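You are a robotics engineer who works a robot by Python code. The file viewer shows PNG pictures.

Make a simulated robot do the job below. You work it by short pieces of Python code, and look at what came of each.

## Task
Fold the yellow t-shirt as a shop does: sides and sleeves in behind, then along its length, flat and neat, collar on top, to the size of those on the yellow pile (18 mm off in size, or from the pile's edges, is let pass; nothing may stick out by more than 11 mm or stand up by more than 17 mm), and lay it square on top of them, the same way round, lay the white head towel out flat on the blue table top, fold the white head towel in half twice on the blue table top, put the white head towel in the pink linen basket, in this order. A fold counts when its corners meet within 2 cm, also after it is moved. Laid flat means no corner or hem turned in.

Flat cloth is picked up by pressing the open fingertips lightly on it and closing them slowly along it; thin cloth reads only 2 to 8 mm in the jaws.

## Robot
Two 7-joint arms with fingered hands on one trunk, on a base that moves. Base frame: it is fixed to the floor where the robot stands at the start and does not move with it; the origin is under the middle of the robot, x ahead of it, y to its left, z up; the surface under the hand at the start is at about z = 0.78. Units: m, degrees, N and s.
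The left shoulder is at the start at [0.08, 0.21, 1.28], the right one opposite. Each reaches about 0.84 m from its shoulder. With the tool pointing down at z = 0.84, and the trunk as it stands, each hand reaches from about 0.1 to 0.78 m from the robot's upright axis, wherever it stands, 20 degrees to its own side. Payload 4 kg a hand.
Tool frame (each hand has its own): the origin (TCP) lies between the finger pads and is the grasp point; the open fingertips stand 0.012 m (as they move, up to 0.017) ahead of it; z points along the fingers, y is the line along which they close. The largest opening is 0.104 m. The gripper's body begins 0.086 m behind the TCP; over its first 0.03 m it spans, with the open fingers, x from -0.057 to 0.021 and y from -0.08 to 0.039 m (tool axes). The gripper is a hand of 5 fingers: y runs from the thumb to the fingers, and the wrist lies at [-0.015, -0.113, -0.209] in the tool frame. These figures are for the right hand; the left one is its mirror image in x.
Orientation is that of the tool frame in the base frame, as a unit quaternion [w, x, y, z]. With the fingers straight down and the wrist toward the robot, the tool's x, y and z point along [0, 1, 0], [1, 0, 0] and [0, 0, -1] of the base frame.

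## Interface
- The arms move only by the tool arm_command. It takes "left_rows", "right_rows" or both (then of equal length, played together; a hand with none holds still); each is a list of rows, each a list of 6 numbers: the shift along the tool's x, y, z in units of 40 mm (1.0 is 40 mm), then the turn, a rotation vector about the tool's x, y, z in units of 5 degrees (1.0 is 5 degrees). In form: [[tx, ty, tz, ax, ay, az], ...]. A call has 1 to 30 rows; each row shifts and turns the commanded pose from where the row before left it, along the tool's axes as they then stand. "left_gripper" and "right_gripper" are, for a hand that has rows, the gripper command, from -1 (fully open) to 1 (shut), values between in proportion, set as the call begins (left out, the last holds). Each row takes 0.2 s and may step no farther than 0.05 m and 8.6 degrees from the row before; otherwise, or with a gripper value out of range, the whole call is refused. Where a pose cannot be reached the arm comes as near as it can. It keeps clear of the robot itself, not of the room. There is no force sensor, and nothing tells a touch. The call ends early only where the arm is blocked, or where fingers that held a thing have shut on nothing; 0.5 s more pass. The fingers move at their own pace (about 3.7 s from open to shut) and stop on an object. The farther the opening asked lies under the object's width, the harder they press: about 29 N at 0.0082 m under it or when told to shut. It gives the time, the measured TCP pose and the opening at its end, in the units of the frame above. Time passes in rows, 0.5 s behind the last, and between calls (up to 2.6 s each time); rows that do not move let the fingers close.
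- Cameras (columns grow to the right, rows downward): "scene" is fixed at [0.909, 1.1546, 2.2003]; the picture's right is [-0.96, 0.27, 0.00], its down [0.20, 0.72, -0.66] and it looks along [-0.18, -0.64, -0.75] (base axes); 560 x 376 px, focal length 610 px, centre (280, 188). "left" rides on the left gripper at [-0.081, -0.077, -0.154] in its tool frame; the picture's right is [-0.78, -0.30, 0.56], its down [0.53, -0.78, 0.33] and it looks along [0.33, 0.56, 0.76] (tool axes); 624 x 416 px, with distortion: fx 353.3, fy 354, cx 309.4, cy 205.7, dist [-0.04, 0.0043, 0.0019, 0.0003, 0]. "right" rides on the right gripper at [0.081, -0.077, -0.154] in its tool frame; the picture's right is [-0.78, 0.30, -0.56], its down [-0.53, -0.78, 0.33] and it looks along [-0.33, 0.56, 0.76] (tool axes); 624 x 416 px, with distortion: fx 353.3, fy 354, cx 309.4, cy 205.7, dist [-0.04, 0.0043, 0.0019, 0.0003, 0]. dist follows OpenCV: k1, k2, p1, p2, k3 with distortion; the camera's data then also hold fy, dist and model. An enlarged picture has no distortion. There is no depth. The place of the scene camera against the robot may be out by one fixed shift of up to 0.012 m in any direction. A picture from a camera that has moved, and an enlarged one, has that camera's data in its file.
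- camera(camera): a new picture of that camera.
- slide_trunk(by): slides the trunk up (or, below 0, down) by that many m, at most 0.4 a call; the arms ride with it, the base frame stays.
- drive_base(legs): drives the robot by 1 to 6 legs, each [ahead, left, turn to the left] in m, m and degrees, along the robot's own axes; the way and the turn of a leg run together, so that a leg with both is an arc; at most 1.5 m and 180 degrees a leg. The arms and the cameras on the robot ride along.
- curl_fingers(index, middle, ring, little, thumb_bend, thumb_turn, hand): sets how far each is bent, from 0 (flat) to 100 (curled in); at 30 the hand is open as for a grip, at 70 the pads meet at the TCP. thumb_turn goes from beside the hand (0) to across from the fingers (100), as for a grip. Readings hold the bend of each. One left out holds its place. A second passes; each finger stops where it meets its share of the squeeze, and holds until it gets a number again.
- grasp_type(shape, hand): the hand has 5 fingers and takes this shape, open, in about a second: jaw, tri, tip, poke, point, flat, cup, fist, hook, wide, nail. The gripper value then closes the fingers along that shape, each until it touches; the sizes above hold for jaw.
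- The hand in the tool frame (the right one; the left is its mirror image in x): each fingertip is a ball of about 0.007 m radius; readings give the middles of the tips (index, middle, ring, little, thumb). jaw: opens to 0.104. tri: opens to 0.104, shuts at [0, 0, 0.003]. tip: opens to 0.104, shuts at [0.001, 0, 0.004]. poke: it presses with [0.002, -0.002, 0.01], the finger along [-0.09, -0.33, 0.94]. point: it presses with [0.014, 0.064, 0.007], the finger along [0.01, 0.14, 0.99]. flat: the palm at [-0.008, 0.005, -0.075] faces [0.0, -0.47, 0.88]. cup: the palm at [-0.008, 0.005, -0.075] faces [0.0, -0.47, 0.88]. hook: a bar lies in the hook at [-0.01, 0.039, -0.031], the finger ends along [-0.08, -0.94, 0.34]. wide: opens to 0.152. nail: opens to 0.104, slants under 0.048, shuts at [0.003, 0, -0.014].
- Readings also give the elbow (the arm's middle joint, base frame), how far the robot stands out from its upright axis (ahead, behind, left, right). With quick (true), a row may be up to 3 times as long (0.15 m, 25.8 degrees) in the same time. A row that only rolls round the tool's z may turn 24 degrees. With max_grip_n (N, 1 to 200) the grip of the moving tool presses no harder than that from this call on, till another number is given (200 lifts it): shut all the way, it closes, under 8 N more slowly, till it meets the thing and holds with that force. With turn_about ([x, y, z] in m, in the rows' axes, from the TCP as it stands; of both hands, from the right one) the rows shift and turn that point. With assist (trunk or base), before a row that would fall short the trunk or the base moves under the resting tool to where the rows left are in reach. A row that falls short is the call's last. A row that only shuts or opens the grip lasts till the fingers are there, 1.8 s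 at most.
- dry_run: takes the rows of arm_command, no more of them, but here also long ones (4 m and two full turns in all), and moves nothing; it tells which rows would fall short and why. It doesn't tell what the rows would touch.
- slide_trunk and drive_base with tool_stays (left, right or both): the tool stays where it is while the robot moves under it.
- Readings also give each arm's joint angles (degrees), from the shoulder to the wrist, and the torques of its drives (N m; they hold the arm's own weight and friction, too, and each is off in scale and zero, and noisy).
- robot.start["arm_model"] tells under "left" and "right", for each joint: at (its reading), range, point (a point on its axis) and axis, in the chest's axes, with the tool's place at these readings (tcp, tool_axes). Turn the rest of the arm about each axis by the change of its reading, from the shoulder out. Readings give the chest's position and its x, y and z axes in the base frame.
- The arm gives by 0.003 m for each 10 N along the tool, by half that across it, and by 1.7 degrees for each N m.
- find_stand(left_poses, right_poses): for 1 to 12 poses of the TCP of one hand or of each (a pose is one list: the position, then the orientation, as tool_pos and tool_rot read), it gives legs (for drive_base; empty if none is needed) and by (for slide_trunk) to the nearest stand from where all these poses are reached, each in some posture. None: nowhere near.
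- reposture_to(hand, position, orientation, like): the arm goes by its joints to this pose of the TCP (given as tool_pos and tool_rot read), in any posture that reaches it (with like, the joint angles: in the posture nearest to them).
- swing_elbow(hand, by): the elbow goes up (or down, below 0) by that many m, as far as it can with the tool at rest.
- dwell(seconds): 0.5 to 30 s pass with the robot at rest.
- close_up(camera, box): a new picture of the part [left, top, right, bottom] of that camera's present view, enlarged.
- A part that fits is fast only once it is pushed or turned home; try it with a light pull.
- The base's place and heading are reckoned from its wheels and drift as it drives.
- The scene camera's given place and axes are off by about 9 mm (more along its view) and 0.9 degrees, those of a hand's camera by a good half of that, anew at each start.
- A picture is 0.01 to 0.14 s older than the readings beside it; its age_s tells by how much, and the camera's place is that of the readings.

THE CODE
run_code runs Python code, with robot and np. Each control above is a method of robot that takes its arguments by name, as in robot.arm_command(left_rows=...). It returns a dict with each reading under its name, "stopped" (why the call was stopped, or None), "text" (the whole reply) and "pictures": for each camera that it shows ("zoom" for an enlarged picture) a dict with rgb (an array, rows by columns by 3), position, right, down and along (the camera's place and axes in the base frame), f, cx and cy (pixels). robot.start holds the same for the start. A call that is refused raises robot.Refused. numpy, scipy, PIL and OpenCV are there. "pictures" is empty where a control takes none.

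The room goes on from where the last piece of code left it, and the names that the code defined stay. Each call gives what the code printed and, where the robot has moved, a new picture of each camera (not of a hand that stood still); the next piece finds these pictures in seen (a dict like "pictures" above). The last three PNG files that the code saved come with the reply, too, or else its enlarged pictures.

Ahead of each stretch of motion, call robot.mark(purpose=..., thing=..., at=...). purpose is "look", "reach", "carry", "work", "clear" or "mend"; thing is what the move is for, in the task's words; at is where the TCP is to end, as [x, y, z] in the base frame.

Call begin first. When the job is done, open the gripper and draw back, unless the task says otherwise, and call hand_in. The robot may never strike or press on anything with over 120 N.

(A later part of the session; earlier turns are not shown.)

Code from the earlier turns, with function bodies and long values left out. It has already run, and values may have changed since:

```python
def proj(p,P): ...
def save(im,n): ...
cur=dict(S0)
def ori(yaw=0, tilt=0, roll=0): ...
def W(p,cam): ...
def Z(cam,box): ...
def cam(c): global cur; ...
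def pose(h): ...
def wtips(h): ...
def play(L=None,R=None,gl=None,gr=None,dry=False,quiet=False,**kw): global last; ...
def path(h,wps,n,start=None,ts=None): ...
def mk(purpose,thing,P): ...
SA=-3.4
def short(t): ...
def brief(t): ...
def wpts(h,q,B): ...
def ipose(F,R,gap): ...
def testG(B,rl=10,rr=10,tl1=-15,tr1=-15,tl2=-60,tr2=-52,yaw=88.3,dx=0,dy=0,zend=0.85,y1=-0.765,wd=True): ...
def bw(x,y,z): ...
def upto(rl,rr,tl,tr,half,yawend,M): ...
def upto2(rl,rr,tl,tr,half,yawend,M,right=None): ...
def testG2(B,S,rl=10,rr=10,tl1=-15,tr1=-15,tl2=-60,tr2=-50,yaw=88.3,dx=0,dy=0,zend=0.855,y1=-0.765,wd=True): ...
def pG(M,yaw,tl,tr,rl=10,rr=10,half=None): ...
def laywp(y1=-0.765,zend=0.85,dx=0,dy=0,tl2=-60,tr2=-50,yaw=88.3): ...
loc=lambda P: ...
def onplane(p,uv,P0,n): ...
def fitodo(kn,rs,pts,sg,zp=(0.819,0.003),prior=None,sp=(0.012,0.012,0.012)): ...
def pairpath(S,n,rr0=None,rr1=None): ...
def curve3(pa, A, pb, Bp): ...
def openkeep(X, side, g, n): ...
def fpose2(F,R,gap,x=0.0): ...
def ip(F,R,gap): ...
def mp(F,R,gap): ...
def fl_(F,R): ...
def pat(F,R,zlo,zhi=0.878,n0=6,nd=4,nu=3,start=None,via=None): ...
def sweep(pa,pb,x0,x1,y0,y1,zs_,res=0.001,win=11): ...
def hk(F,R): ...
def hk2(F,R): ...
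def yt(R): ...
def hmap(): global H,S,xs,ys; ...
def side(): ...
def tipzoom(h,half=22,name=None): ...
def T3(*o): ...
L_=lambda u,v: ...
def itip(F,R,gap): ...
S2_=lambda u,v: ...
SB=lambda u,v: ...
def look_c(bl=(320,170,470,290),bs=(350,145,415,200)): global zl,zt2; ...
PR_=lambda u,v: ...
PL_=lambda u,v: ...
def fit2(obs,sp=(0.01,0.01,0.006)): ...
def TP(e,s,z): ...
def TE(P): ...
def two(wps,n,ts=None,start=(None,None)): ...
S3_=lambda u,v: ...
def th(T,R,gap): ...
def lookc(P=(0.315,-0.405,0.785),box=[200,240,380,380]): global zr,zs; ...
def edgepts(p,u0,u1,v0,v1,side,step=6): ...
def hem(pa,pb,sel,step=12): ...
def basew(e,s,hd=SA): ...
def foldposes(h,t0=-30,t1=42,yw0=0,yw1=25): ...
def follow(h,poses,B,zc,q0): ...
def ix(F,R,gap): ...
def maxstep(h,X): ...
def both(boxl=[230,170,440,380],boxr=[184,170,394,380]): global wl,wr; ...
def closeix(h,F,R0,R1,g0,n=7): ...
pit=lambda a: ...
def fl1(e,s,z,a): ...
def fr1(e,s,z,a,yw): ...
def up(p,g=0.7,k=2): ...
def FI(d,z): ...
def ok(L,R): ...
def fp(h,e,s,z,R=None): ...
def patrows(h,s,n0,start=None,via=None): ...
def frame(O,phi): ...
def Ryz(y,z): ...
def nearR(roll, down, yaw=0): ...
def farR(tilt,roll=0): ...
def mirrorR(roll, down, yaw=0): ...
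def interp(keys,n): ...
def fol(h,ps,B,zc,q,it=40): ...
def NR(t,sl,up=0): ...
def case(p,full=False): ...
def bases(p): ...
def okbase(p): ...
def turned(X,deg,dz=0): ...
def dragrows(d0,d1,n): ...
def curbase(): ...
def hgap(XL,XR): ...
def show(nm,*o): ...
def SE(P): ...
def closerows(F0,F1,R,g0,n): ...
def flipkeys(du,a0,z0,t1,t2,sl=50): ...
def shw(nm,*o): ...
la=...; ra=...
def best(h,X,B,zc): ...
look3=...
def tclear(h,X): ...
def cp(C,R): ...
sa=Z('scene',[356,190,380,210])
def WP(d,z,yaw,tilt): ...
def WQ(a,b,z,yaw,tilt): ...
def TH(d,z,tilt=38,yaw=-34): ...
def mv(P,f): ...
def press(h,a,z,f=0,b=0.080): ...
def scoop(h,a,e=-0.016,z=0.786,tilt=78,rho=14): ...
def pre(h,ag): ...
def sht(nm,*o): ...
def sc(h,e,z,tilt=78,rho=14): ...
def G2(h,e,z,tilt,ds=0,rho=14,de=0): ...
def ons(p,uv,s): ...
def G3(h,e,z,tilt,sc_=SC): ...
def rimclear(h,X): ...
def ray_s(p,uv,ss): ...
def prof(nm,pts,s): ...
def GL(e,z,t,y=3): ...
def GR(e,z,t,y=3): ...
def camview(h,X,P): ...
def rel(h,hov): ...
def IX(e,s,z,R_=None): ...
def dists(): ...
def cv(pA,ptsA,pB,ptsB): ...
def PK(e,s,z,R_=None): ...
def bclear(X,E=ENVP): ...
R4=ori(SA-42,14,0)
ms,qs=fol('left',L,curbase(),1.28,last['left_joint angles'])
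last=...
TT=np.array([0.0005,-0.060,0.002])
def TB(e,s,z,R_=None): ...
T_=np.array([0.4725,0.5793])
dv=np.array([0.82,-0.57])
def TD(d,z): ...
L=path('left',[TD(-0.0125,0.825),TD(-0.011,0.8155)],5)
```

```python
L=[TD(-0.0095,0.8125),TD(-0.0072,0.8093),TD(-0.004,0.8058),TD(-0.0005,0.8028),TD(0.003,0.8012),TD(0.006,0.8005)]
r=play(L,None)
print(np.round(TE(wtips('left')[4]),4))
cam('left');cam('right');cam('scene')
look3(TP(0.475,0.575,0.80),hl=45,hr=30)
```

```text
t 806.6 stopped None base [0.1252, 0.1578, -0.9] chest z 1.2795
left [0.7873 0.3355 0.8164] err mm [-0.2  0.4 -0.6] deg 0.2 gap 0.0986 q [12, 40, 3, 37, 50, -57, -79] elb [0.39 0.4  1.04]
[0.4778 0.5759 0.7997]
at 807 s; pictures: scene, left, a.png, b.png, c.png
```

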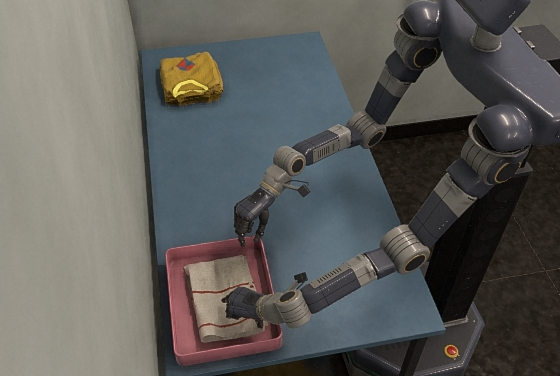

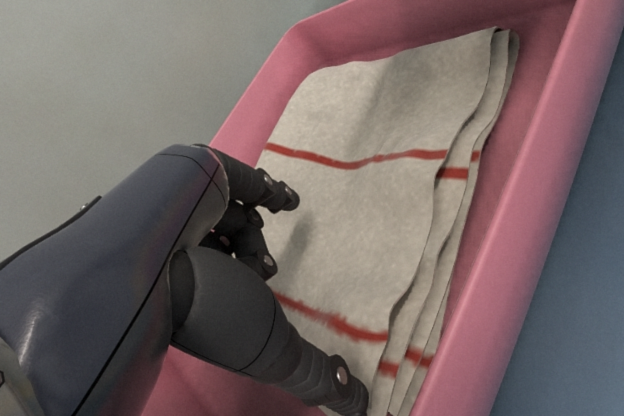

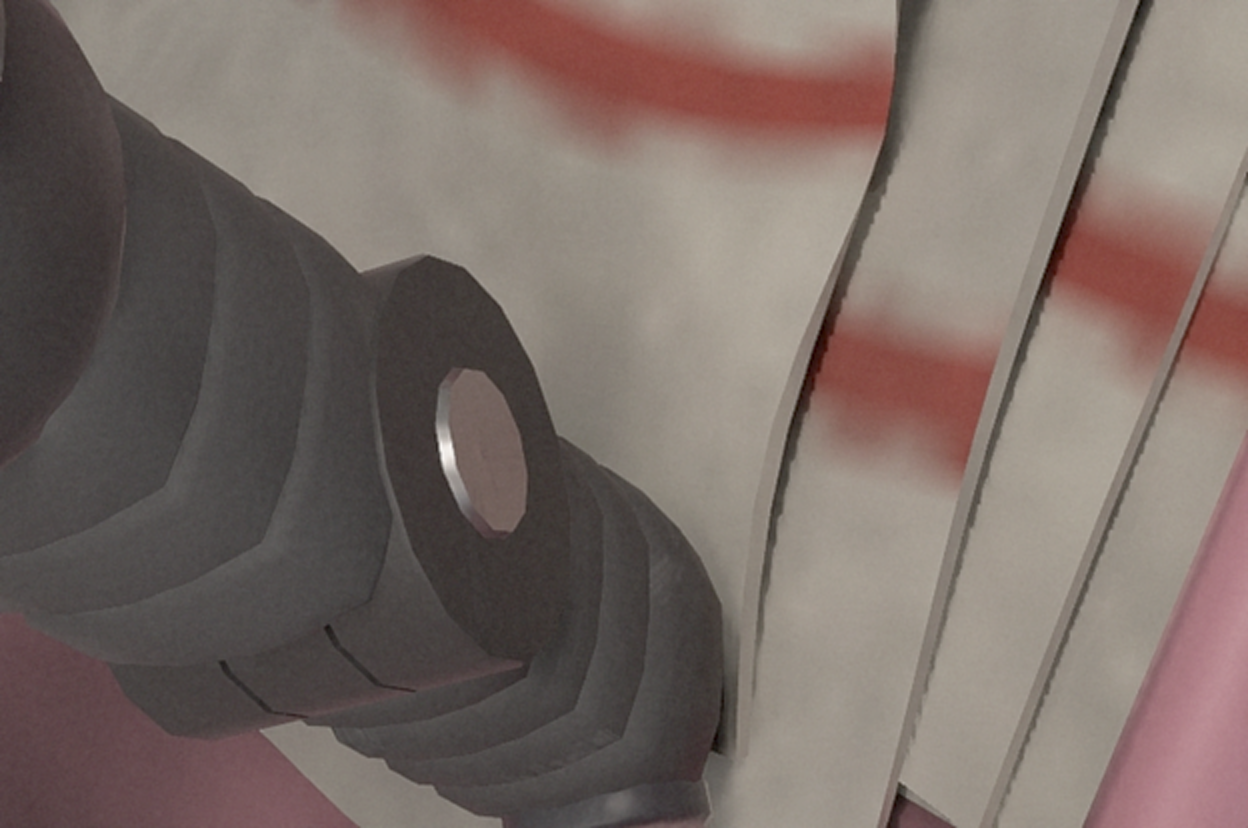

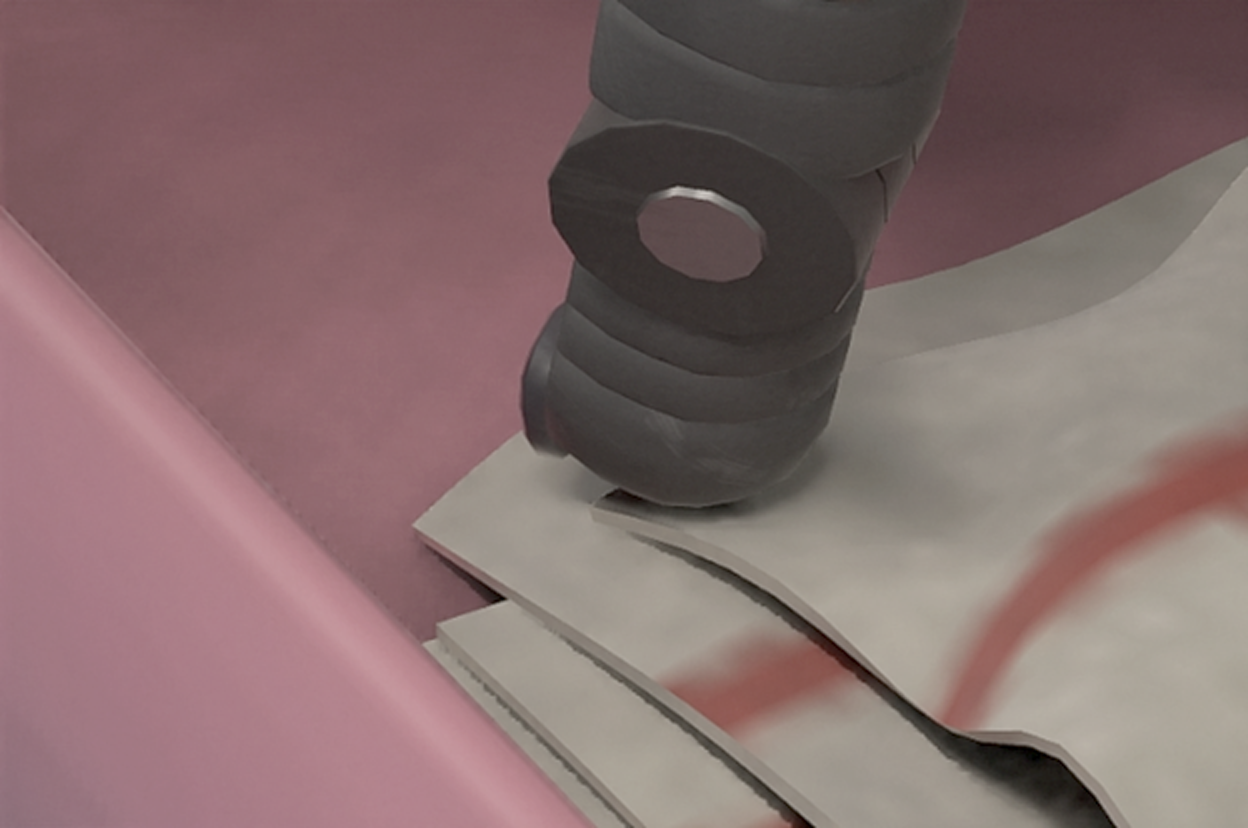

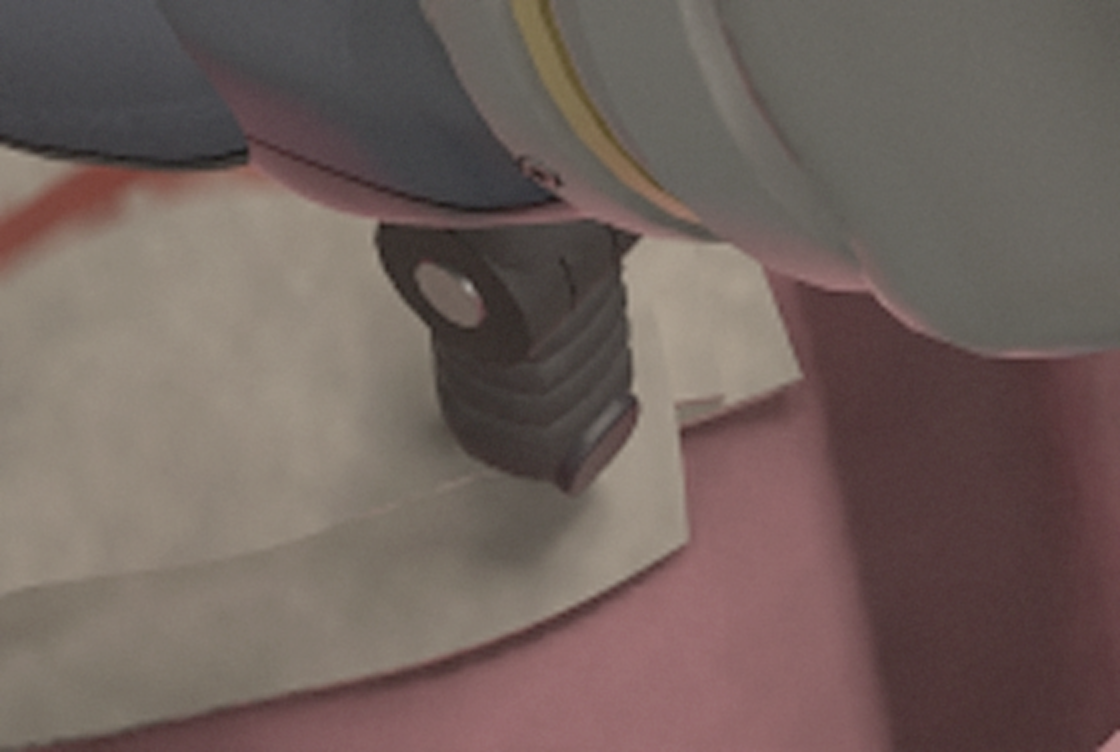

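```python
a=sht('RO',(la,(742,755)),(ra,(594,512)))
L=[TB(0.4773,0.5757,0.7988),TB(0.476,0.576,0.7978),TB(0.4735,0.5766,0.7976),TB(0.471,0.5772,0.7976),TB(0.4695,0.5776,0.7976)]
mk('mend','white head towel',TB(0.462,0.579,0.7976)[0])
r=play(L,None)
print(np.round(TE(wtips('left')[4]),4))
cam('left');cam('right');cam('scene')
look3(TP(0.47,0.575,0.797),hl=45,hr=30)
```

```text
RO [0.4737 0.577  0.79  ] [0.5 0.5]
t 807.9 stopped None base [0.1252, 0.1578, -0.9] chest z 1.2795
left [0.7798 0.3371 0.8133] err mm [ 0.1 -0.1 -0.8] deg 0.1 gap 0.0986 q [12, 39, 3, 39, 50, -58, -79] elb [0.38 0.4  1.03]
[0.4701 0.5771 0.7968]
at 808 s; pictures: scene, left, a.png, b.png, c.png
```

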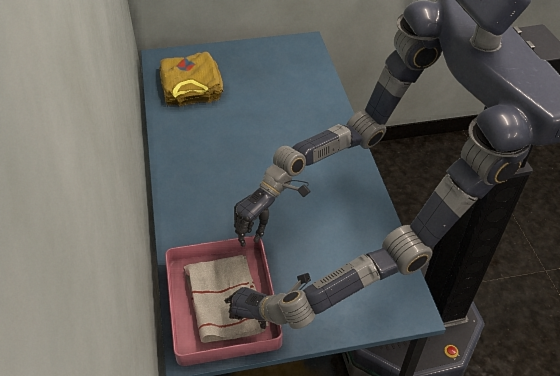

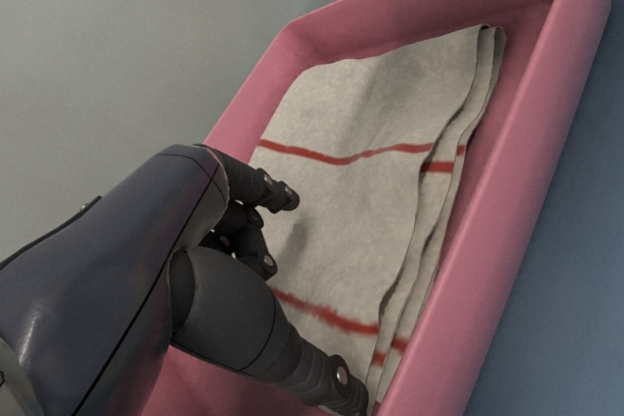

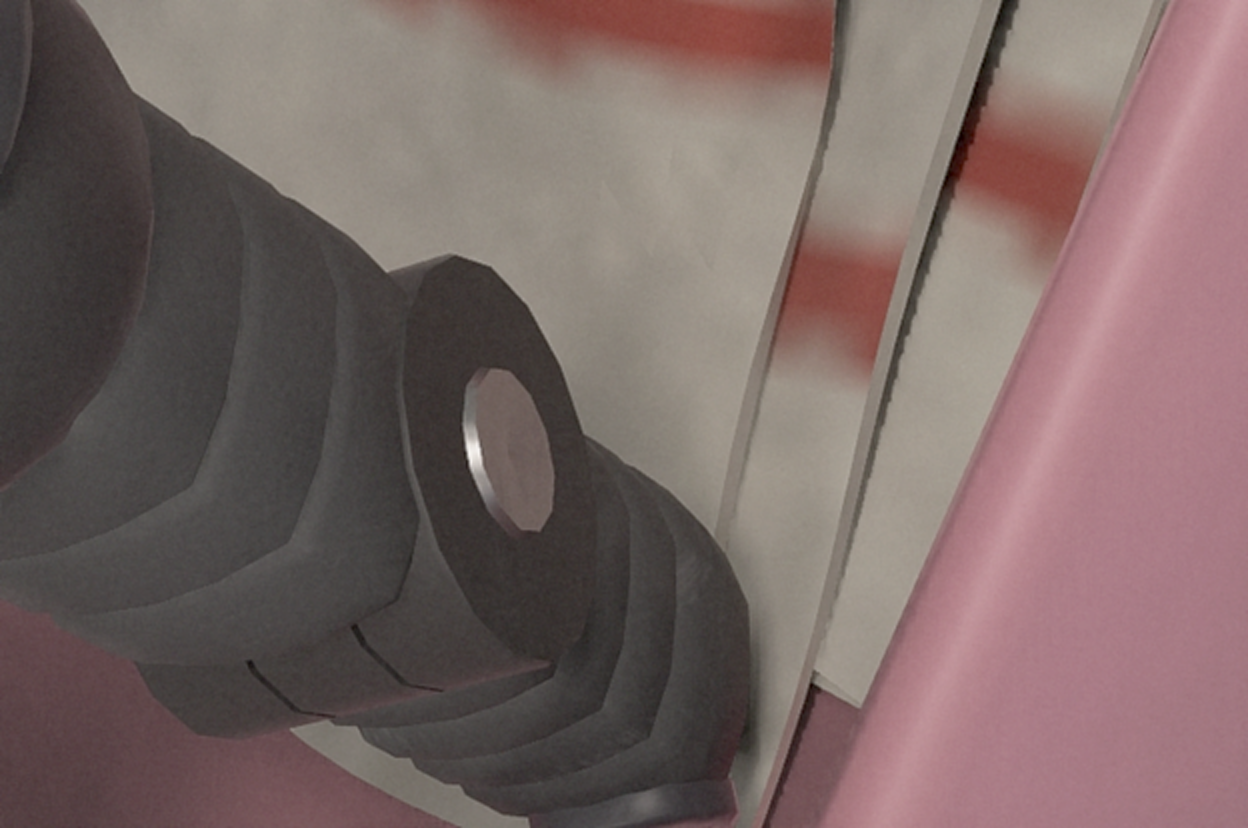

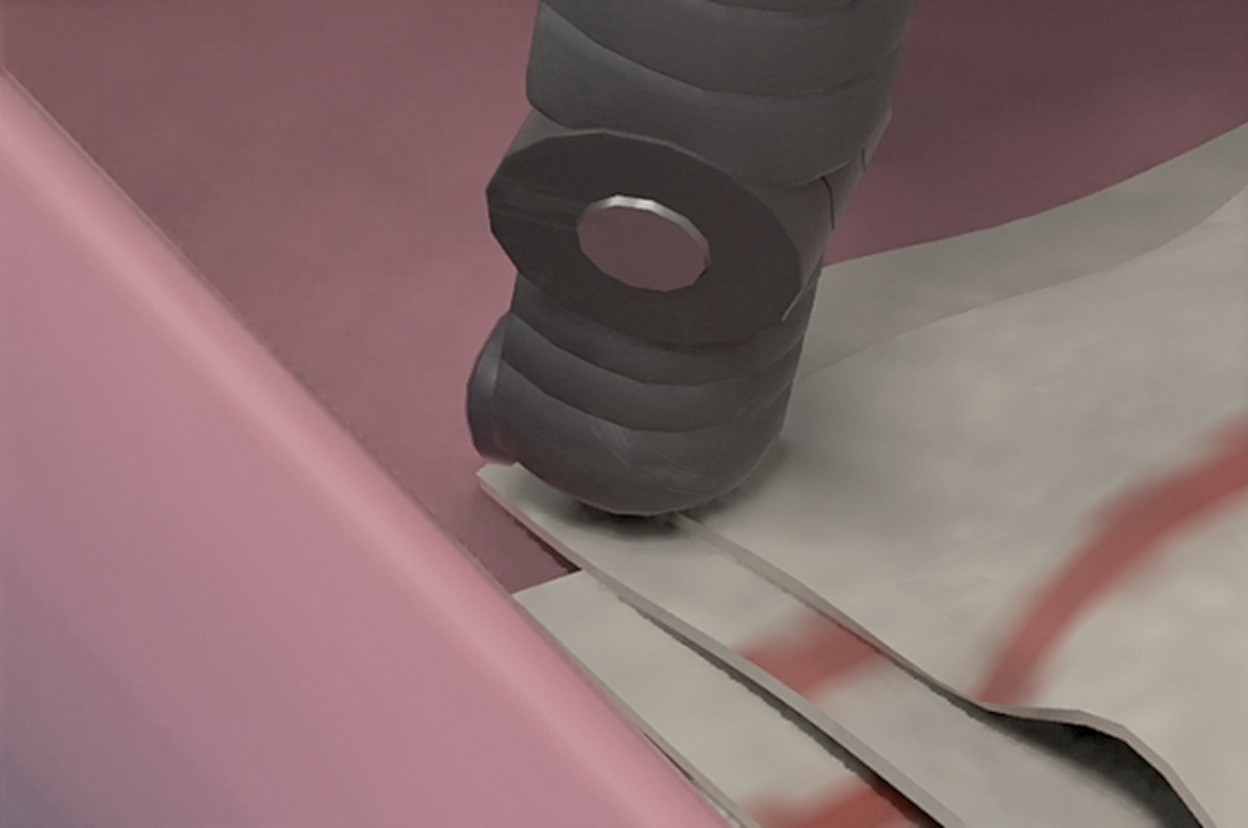

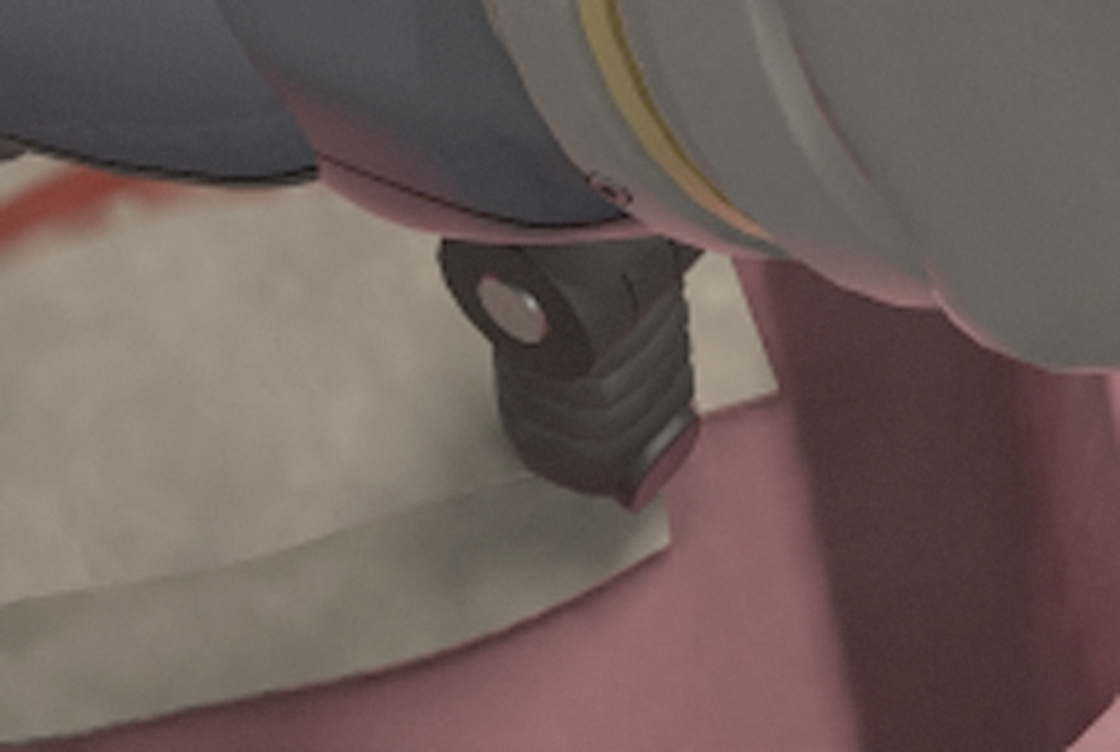

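```python
L=path('left',[TB(0.468,0.578,0.805),TB(0.470,0.575,0.826)],4)
mk('mend','white head towel',L[-1][0])
r=play(L,None)
cam('left');cam('right');cam('scene')
look3(TP(0.47,0.572,0.797),hl=45,hr=30)
```

```text
t 809.2 stopped None base [0.1252, 0.1578, -0.9] chest z 1.2795
left [0.7803 0.3348 0.8424] err mm [ 0.3  0.2 -0.1] deg 0.2 gap 0.0986 q [12, 38, 2, 46, 47, -61, -73] elb [0.38 0.4  1.03]
at 809 s; pictures: scene, left, a.png, b.png, c.png
```

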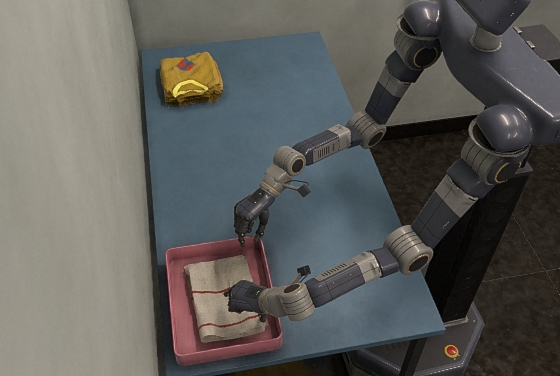

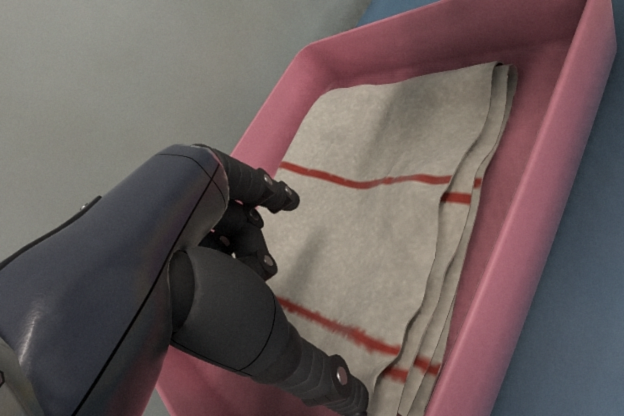

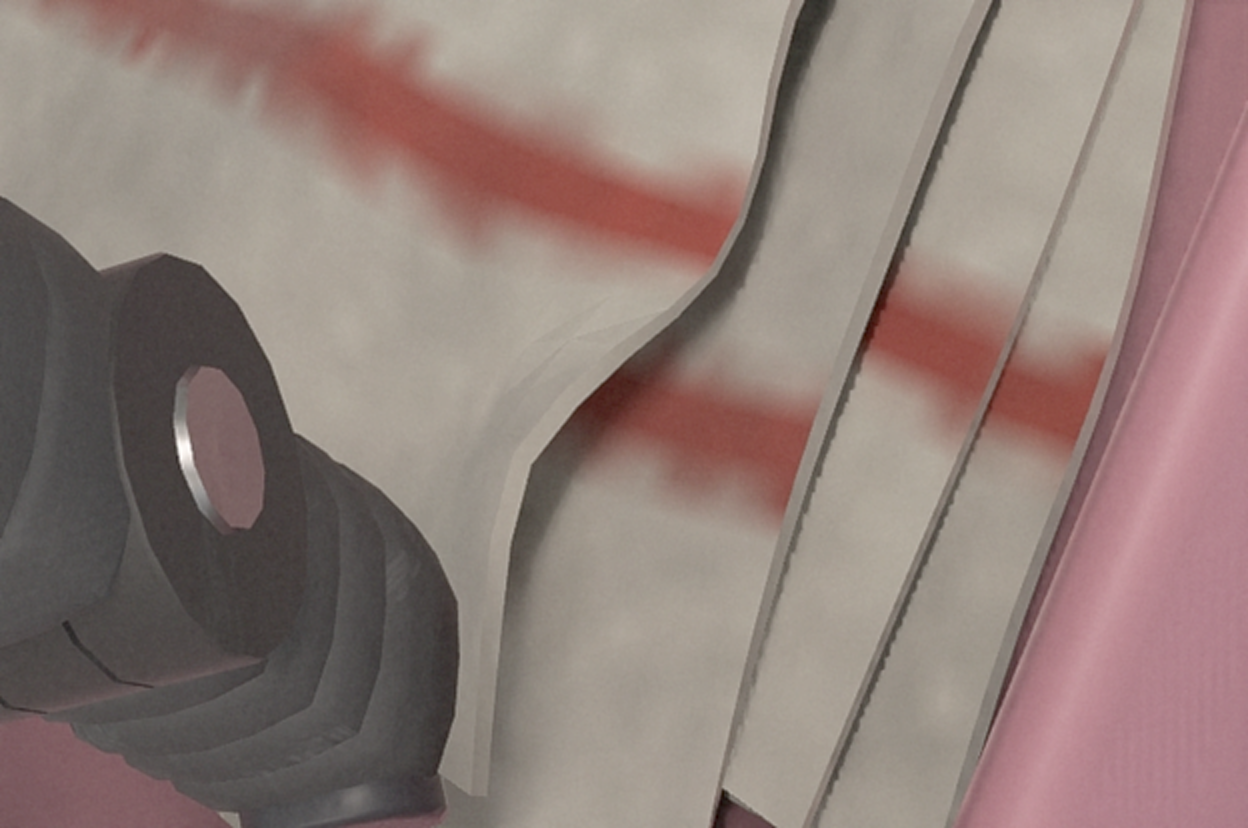

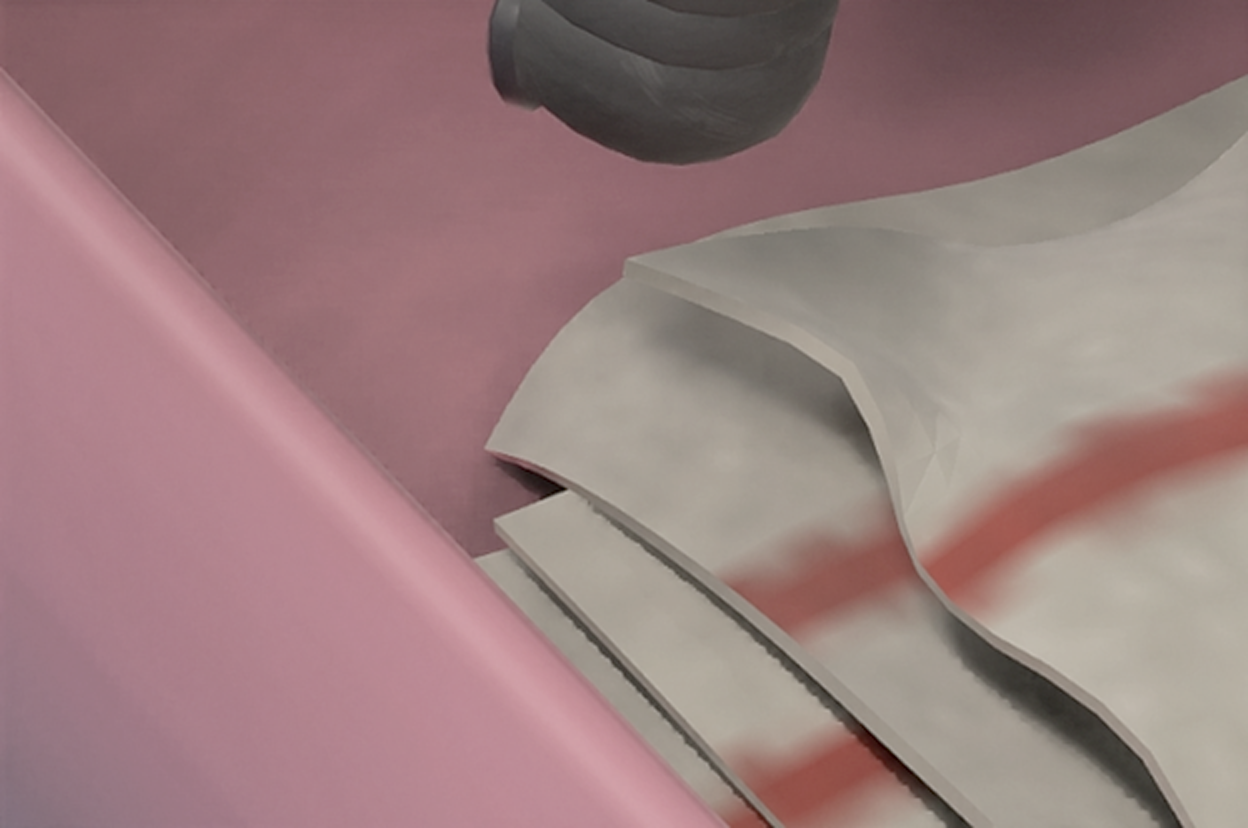

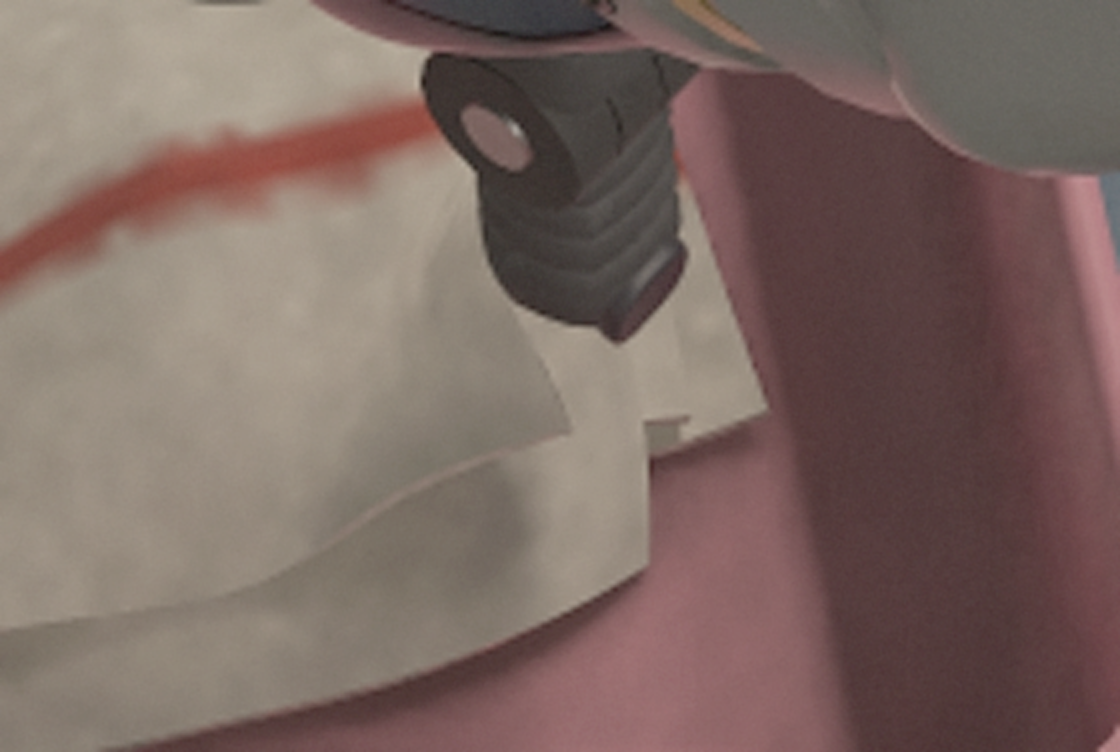

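```python
print(last['left_tool_pos'] if 'left_tool_pos' in last else list(last.keys()))
Z('scene',[140,225,335,355])
```

```text
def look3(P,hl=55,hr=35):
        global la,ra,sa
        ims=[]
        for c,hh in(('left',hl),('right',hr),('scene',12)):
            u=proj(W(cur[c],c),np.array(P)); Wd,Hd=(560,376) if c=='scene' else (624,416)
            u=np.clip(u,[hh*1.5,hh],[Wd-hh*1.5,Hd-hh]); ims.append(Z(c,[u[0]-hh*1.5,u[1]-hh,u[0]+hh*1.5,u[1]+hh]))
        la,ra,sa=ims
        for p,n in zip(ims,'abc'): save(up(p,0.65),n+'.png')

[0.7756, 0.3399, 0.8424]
at 809 s; pictures: 2123_zoom.png
```

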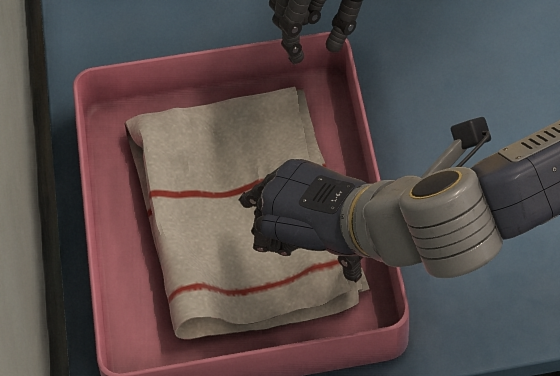

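```python
look3(TP(0.465,0.575,0.795))
print(la['rgb'].shape)
```

```text
(414, 624, 3)
at 809 s; pictures: a.png, b.png, c.png
```

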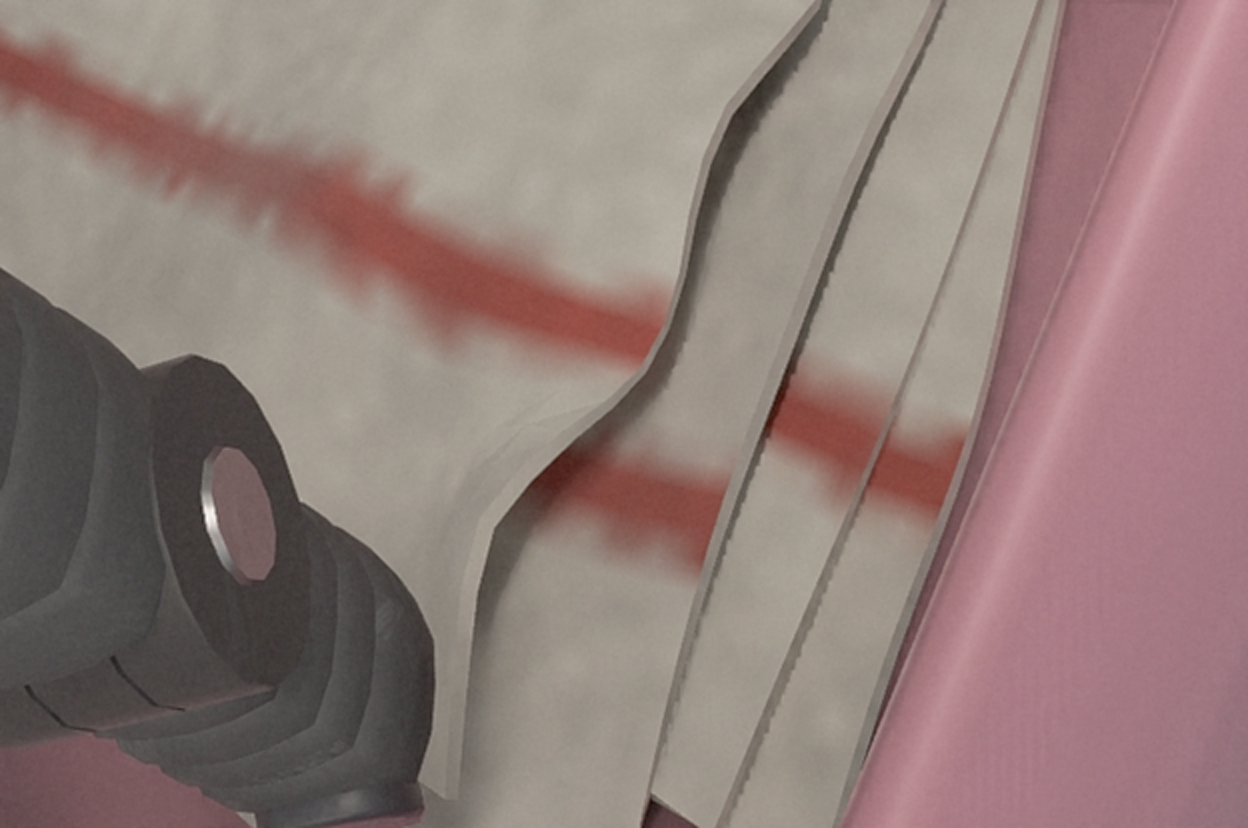

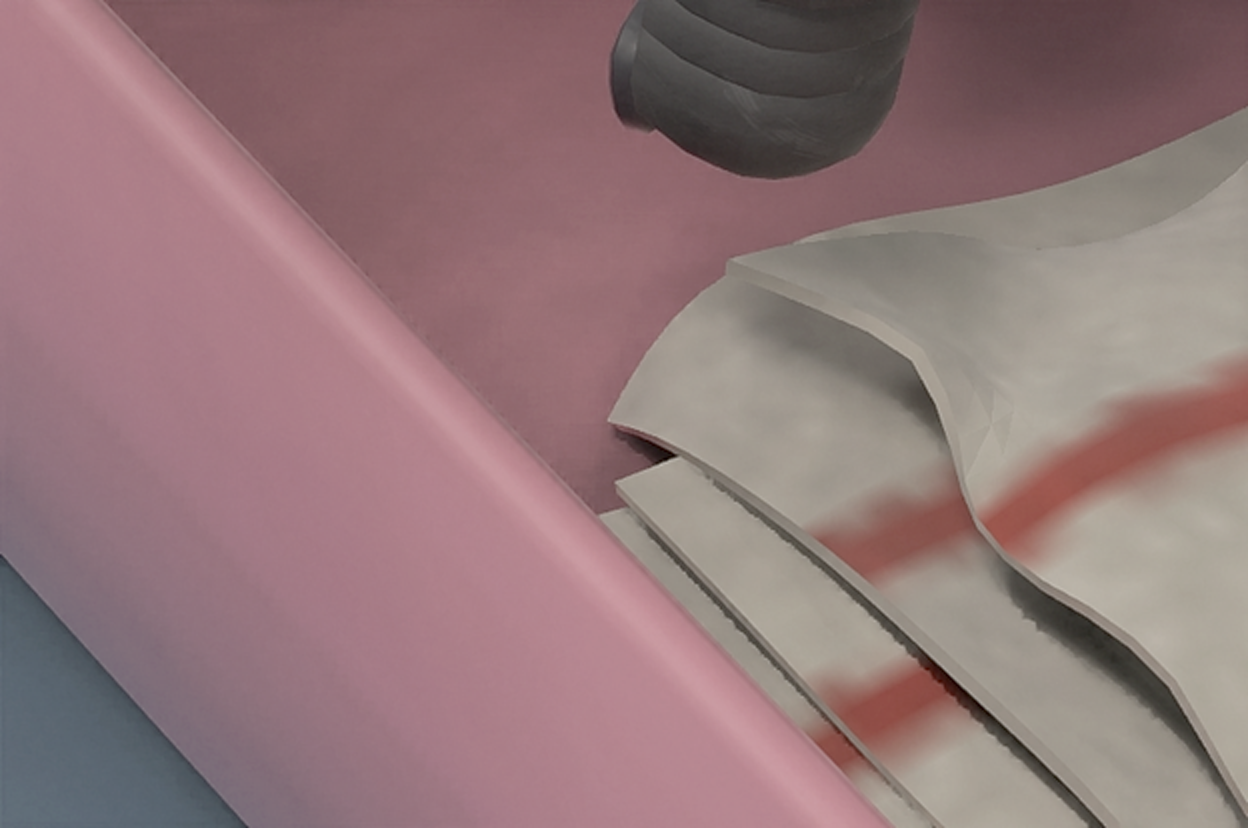

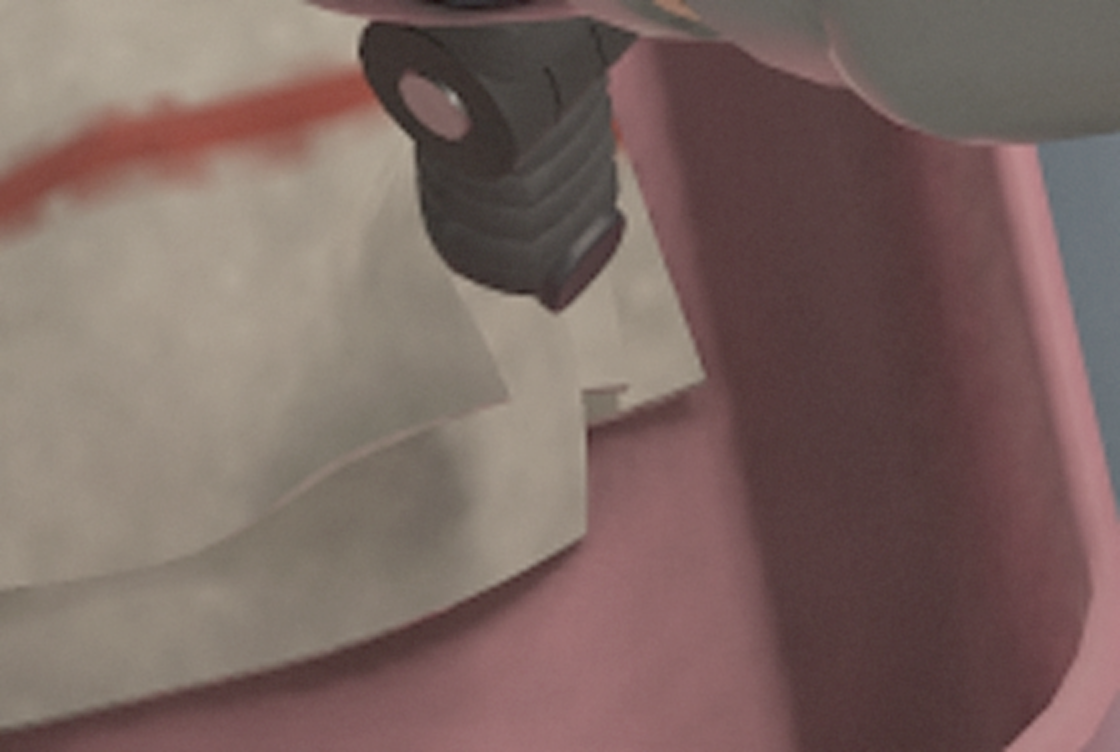

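```python
for e0 in (0.54,0.555,0.57):
    ps=path('left',[TB(0.50,0.562,0.824),TB(e0,0.548,0.812),TB(e0,0.548,0.7965)],8)
    ms,qs=fol('left',ps,curbase(),1.28,last['left_joint angles'])
    print(e0,[ (round(m[0],1),m[1]) for m in ms], np.round(qs[-1]))
print([np.round(TE(p),4) for p in wtips('left')] if True else '')
print(TT)
```

```text
0.54 [(np.float64(38.4), 4), (np.float64(34.7), 4), (np.float64(29.2), 4), (np.float64(20.1), 4), (np.float64(4.5), 4), (np.float64(-37.2), 4), (np.float64(-56.2), 4), (np.float64(-72.5), 4)] [  8.  64.   1.   3.  63. -42. -96.]
0.555 [(np.float64(38.2), 4), (np.float64(33.7), 4), (np.float64(26.9), 4), (np.float64(13.8), 4), (np.float64(-43.8), 4), (np.float64(-90.8), 4), (np.float64(-107.1), 4), (np.float64(-122.6), 4)] [  8.  67.   5.   3.  61. -40. -98.]
0.57 [(np.float64(37.8), 4), (np.float64(32.7), 4), (np.float64(24.2), 4), (np.float64(4.7), 4), (np.float64(-89.1), 4), (np.float64(-135.7), 4), (np.float64(-150.8), 4), (np.float64(-165.9), 4)] [   8.   70.    8.    3.   60.  -38. -100.]
[array([0.5519, 0.4999, 0.8513]), array([0.5066, 0.5525, 0.8872]), array([0.5142, 0.568 , 0.8939]), array([0.5199, 0.5781, 0.8998]), array([0.4707, 0.5747, 0.8257])]
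[ 0.0005 -0.06    0.002 ]
at 809 s; pictures: none, as the robot has not moved
```

```python
print(curbase(), last['left_joint angles'], last['right_joint angles'])
for zc in (1.28,1.22,1.16):
  for yw in (-42,-55,-70):
    R_=ori(SA+yw,14,0)
    ps=[pose('left')]+path('left',[TB(0.50,0.562,0.824,R_),TB(0.55,0.548,0.812,R_),TB(0.55,0.548,0.7965,R_)],8)+[TB(0.49,0.55,0.7965,R_)]
    ms,qs=fol('left',ps,curbase(),zc,last['left_joint angles'])
    print(zc,yw,[ (round(float(m[0]),0),m[1]) for m in ms][-4:], np.round(qs[-2]), round(hgap(ps[-2],pose('right')),3))
  ms,qs=fol('right',[pose('right')]*2,curbase(),zc,last['right_joint angles']); print(' right',ms[-1],np.round(qs[-1]))
```

```text
(np.float64(0.1298783814421955), np.float64(0.15283086133406165), np.float64(-0.9080854495899395)) [11.9, 38.1, 2.0, 45.9, 47.3, -61.3, -73.4] [0.0, 24.7, -26.2, 74.6, 23.3, -39.4, 0.6]
1.28 -42 [(-74.0, 4), (-91.0, 4), (-107.0, 4), (27.0, 4)] [  8.  66.   3.   3.  63. -40. -98.] 0.102
1.28 -55 [(-123.0, 4), (-144.0, 4), (-160.0, 4), (13.0, 4)] [   8.   70.    2.    3.   63.  -49. -107.] 0.123
1.28 -70 [(-160.0, 4), (-195.0, 4), (-210.0, 4), (-60.0, 4)] [   8.   74.   -1.    3.   62.  -58. -117.] 0.125
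 right (np.float64(70.33413994744053), 4) [ -0.  26. -26.  72.  24. -38.   1.]
1.22 -42 [(13.0, 4), (9.0, 4), (5.0, 4), (41.0, 4)] [  8.  64.  -3.   7.  58. -49. -82.] 0.102
1.22 -55 [(-34.0, 4), (-58.0, 4), (-74.0, 4), (32.0, 4)] [  8.  70.  -8.   3.  66. -55. -97.] 0.123
1.22 -70 [(-89.0, 4), (-128.0, 4), (-142.0, 4), (15.0, 4)] [   7.   76.  -10.    3.   68.  -64. -109.] 0.125
 right (np.float64(66.51310566262433), 6) [ -0.  29. -25.  80.  22. -48.   5.]
1.16 -42 [(27.0, 4), (26.0, 4), (24.0, 4), (51.0, 4)] [ 11.  60. -15.  26.  58. -56. -65.] 0.102
1.16 -55 [(14.0, 4), (9.0, 4), (5.0, 4), (42.0, 4)] [ 10.  70. -17.   7.  70. -62. -85.] 0.123
1.16 -70 [(-28.0, 4), (-69.0, 4), (-81.0, 4), (30.0, 4)] [   7.   77.  -22.    3.   77.  -70. -102.] 0.125
 right (np.float64(57.03997203810305), 6) [ -0.  35. -26.  85.  22. -58.   9.]
at 809 s; pictures: none, as the robot has not moved
```

```python
for zc in (1.28,1.24):
 for tl in (14,20,25):
  for yw in (-20,-30,-42):
    R_=ori(SA+yw,tl,0)
    ps=[pose('left')]+path('left',[TB(0.50,0.562,0.824,R_),TB(0.55,0.548,0.812,R_),TB(0.55,0.548,0.7965,R_)],8)+[TB(0.49,0.55,0.7965,R_)]
    ms,qs=fol('left',ps,curbase(),zc,last['left_joint angles'])
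    print(zc,tl,yw,[ (round(float(m[0]),0),m[1]) for m in ms][-2:], np.round(qs[-2]), round(hgap(ps[-2],pose('right')),3), round(hgap(ps[-1],pose('right')),3), rimclear('left',ps[-1]))
save(cam('scene')['rgb'],'s.png') if False else None
print({k:v for k,v in last.items() if 'stand' in k or 'chest' in k or 'out' in k})
```

```text
1.28 14 -20 [(5.0, 4), (40.0, 4)] [  5.  57.   4.   7.  49. -27. -68.] 0.068 0.082 (0.047, 3)
1.28 14 -30 [(-47.0, 4), (35.0, 4)] [  6.  62.   1.   3.  62. -32. -86.] 0.082 0.099 (0.047, 3)
1.28 14 -42 [(-107.0, 4), (27.0, 4)] [  8.  66.   3.   3.  63. -40. -98.] 0.102 0.119 (0.047, 3)
1.28 20 -20 [(15.0, 4), (44.0, 4)] [  5.  50.   5.  17.  57. -28. -75.] 0.072 0.092 (0.04, 3)
1.28 20 -30 [(-5.0, 4), (38.0, 4)] [  8.  58.   9.   3.  65. -35. -95.] 0.09 0.111 (0.041, 3)
1.28 20 -42 [(-89.0, 4), (29.0, 4)] [   9.   64.    6.    3.   69.  -43. -105.] 0.112 0.123 (0.042, 3)
1.28 25 -20 [(19.0, 4), (45.0, 4)] [  5.  46.   7.  21.  66. -28. -85.] 0.077 0.101 (0.034, 3)
1.28 25 -30 [(6.0, 4), (39.0, 4)] [   8.   54.   10.    8.   70.  -37. -100.] 0.097 0.12 (0.035, 3)
1.28 25 -42 [(-80.0, 4), (29.0, 4)] [  11.   62.    8.    3.   74.  -45. -111.] 0.121 0.124 (0.037, 3)
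1.24 14 -20 [(23.0, 4), (49.0, 4)] [  6.  52.  -3.  25.  40. -35. -50.] 0.068 0.082 (0.047, 3)
1.24 14 -30 [(14.0, 4), (44.0, 4)] [  7.  57.  -2.  16.  50. -40. -68.] 0.082 0.099 (0.047, 3)
1.24 14 -42 [(-30.0, 4), (37.0, 4)] [  8.  65.  -2.   3.  60. -45. -88.] 0.102 0.119 (0.047, 3)
1.24 20 -20 [(29.0, 4), (52.0, 4)] [  6.  47.  -1.  31.  47. -33. -58.] 0.072 0.092 (0.04, 3)
1.24 20 -30 [(21.0, 4), (47.0, 4)] [  8.  51.   0.  23.  57. -40. -74.] 0.09 0.111 (0.041, 3)
1.24 20 -42 [(1.0, 4), (39.0, 4)] [  9.  62.   2.   3.  64. -47. -95.] 0.112 0.123 (0.042, 3)
1.24 25 -20 [(32.0, 4), (54.0, 4)] [  7.  43.   0.  34.  55. -32. -66.] 0.077 0.101 (0.034, 3)
1.24 25 -30 [(24.0, 4), (49.0, 4)] [  8.  48.   2.  26.  63. -41. -81.] 0.097 0.12 (0.035, 3)
1.24 25 -42 [(5.0, 4), (40.0, 4)] [ 10.  59.   4.   7.  69. -50. -98.] 0.121 0.124 (0.037, 3)
{"left joints allow a turn about the tool's z of": [30.0, -150.0], 'stands out': [0.7, 0.27, 0.38, 0.28], 'chest position': [0.1308, 0.1589, 1.2795], 'chest axes': [[0.9999, -0.0153, -0.0029], [0.0153, 0.9999, -0.0005], [0.0029, 0.0004, 1.0]]}
at 809 s; pictures: none, as the robot has not moved
```

```python
R5=ori(SA-16,14,0)
ra0=ra; la0=la
L=path('left',[TB(0.505,0.561,0.824,ori(SA-28,14,0)),TB(0.542,0.548,0.812,R5),TB(0.542,0.548,0.7975,R5)],9)
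L2=path('left',[TB(0.540,0.548,0.7963,R5),TB(0.527,0.548,0.7963,R5)],7,start=L[-1])
ms,qs=fol('left',L+L2,curbase(),1.28,last['left_joint angles']); print(min(m[0] for m in ms), min(hgap(x,pose('right')) for x in L+L2))
if ok(L+L2,None):
    mk('mend','top corner of the white head towel',L2[-1][0])
    play(L+L2)
    print(np.round(TE(wtips('left')[4]),4), last['left_joint angles'])
    look3(TP(0.475,0.57,0.795))
```

```text
16.75474785317949 0.06275357073163626
t 812.8 stopped None base [0.1252, 0.1578, -0.9] chest z 1.2795
left [0.8499 0.3266 0.8121] err mm [ 0.5  0.5 -0.7] deg 0.2 gap 0.0986 q [4, 43, 3, 32, 35, -32, -48] elb [0.4  0.38 1.05]
[0.5281 0.5485 0.7954] [3.6, 43.3, 3.4, 31.8, 34.6, -31.7, -48.4]
at 813 s; pictures: scene, left, a.png, b.png, c.png
```

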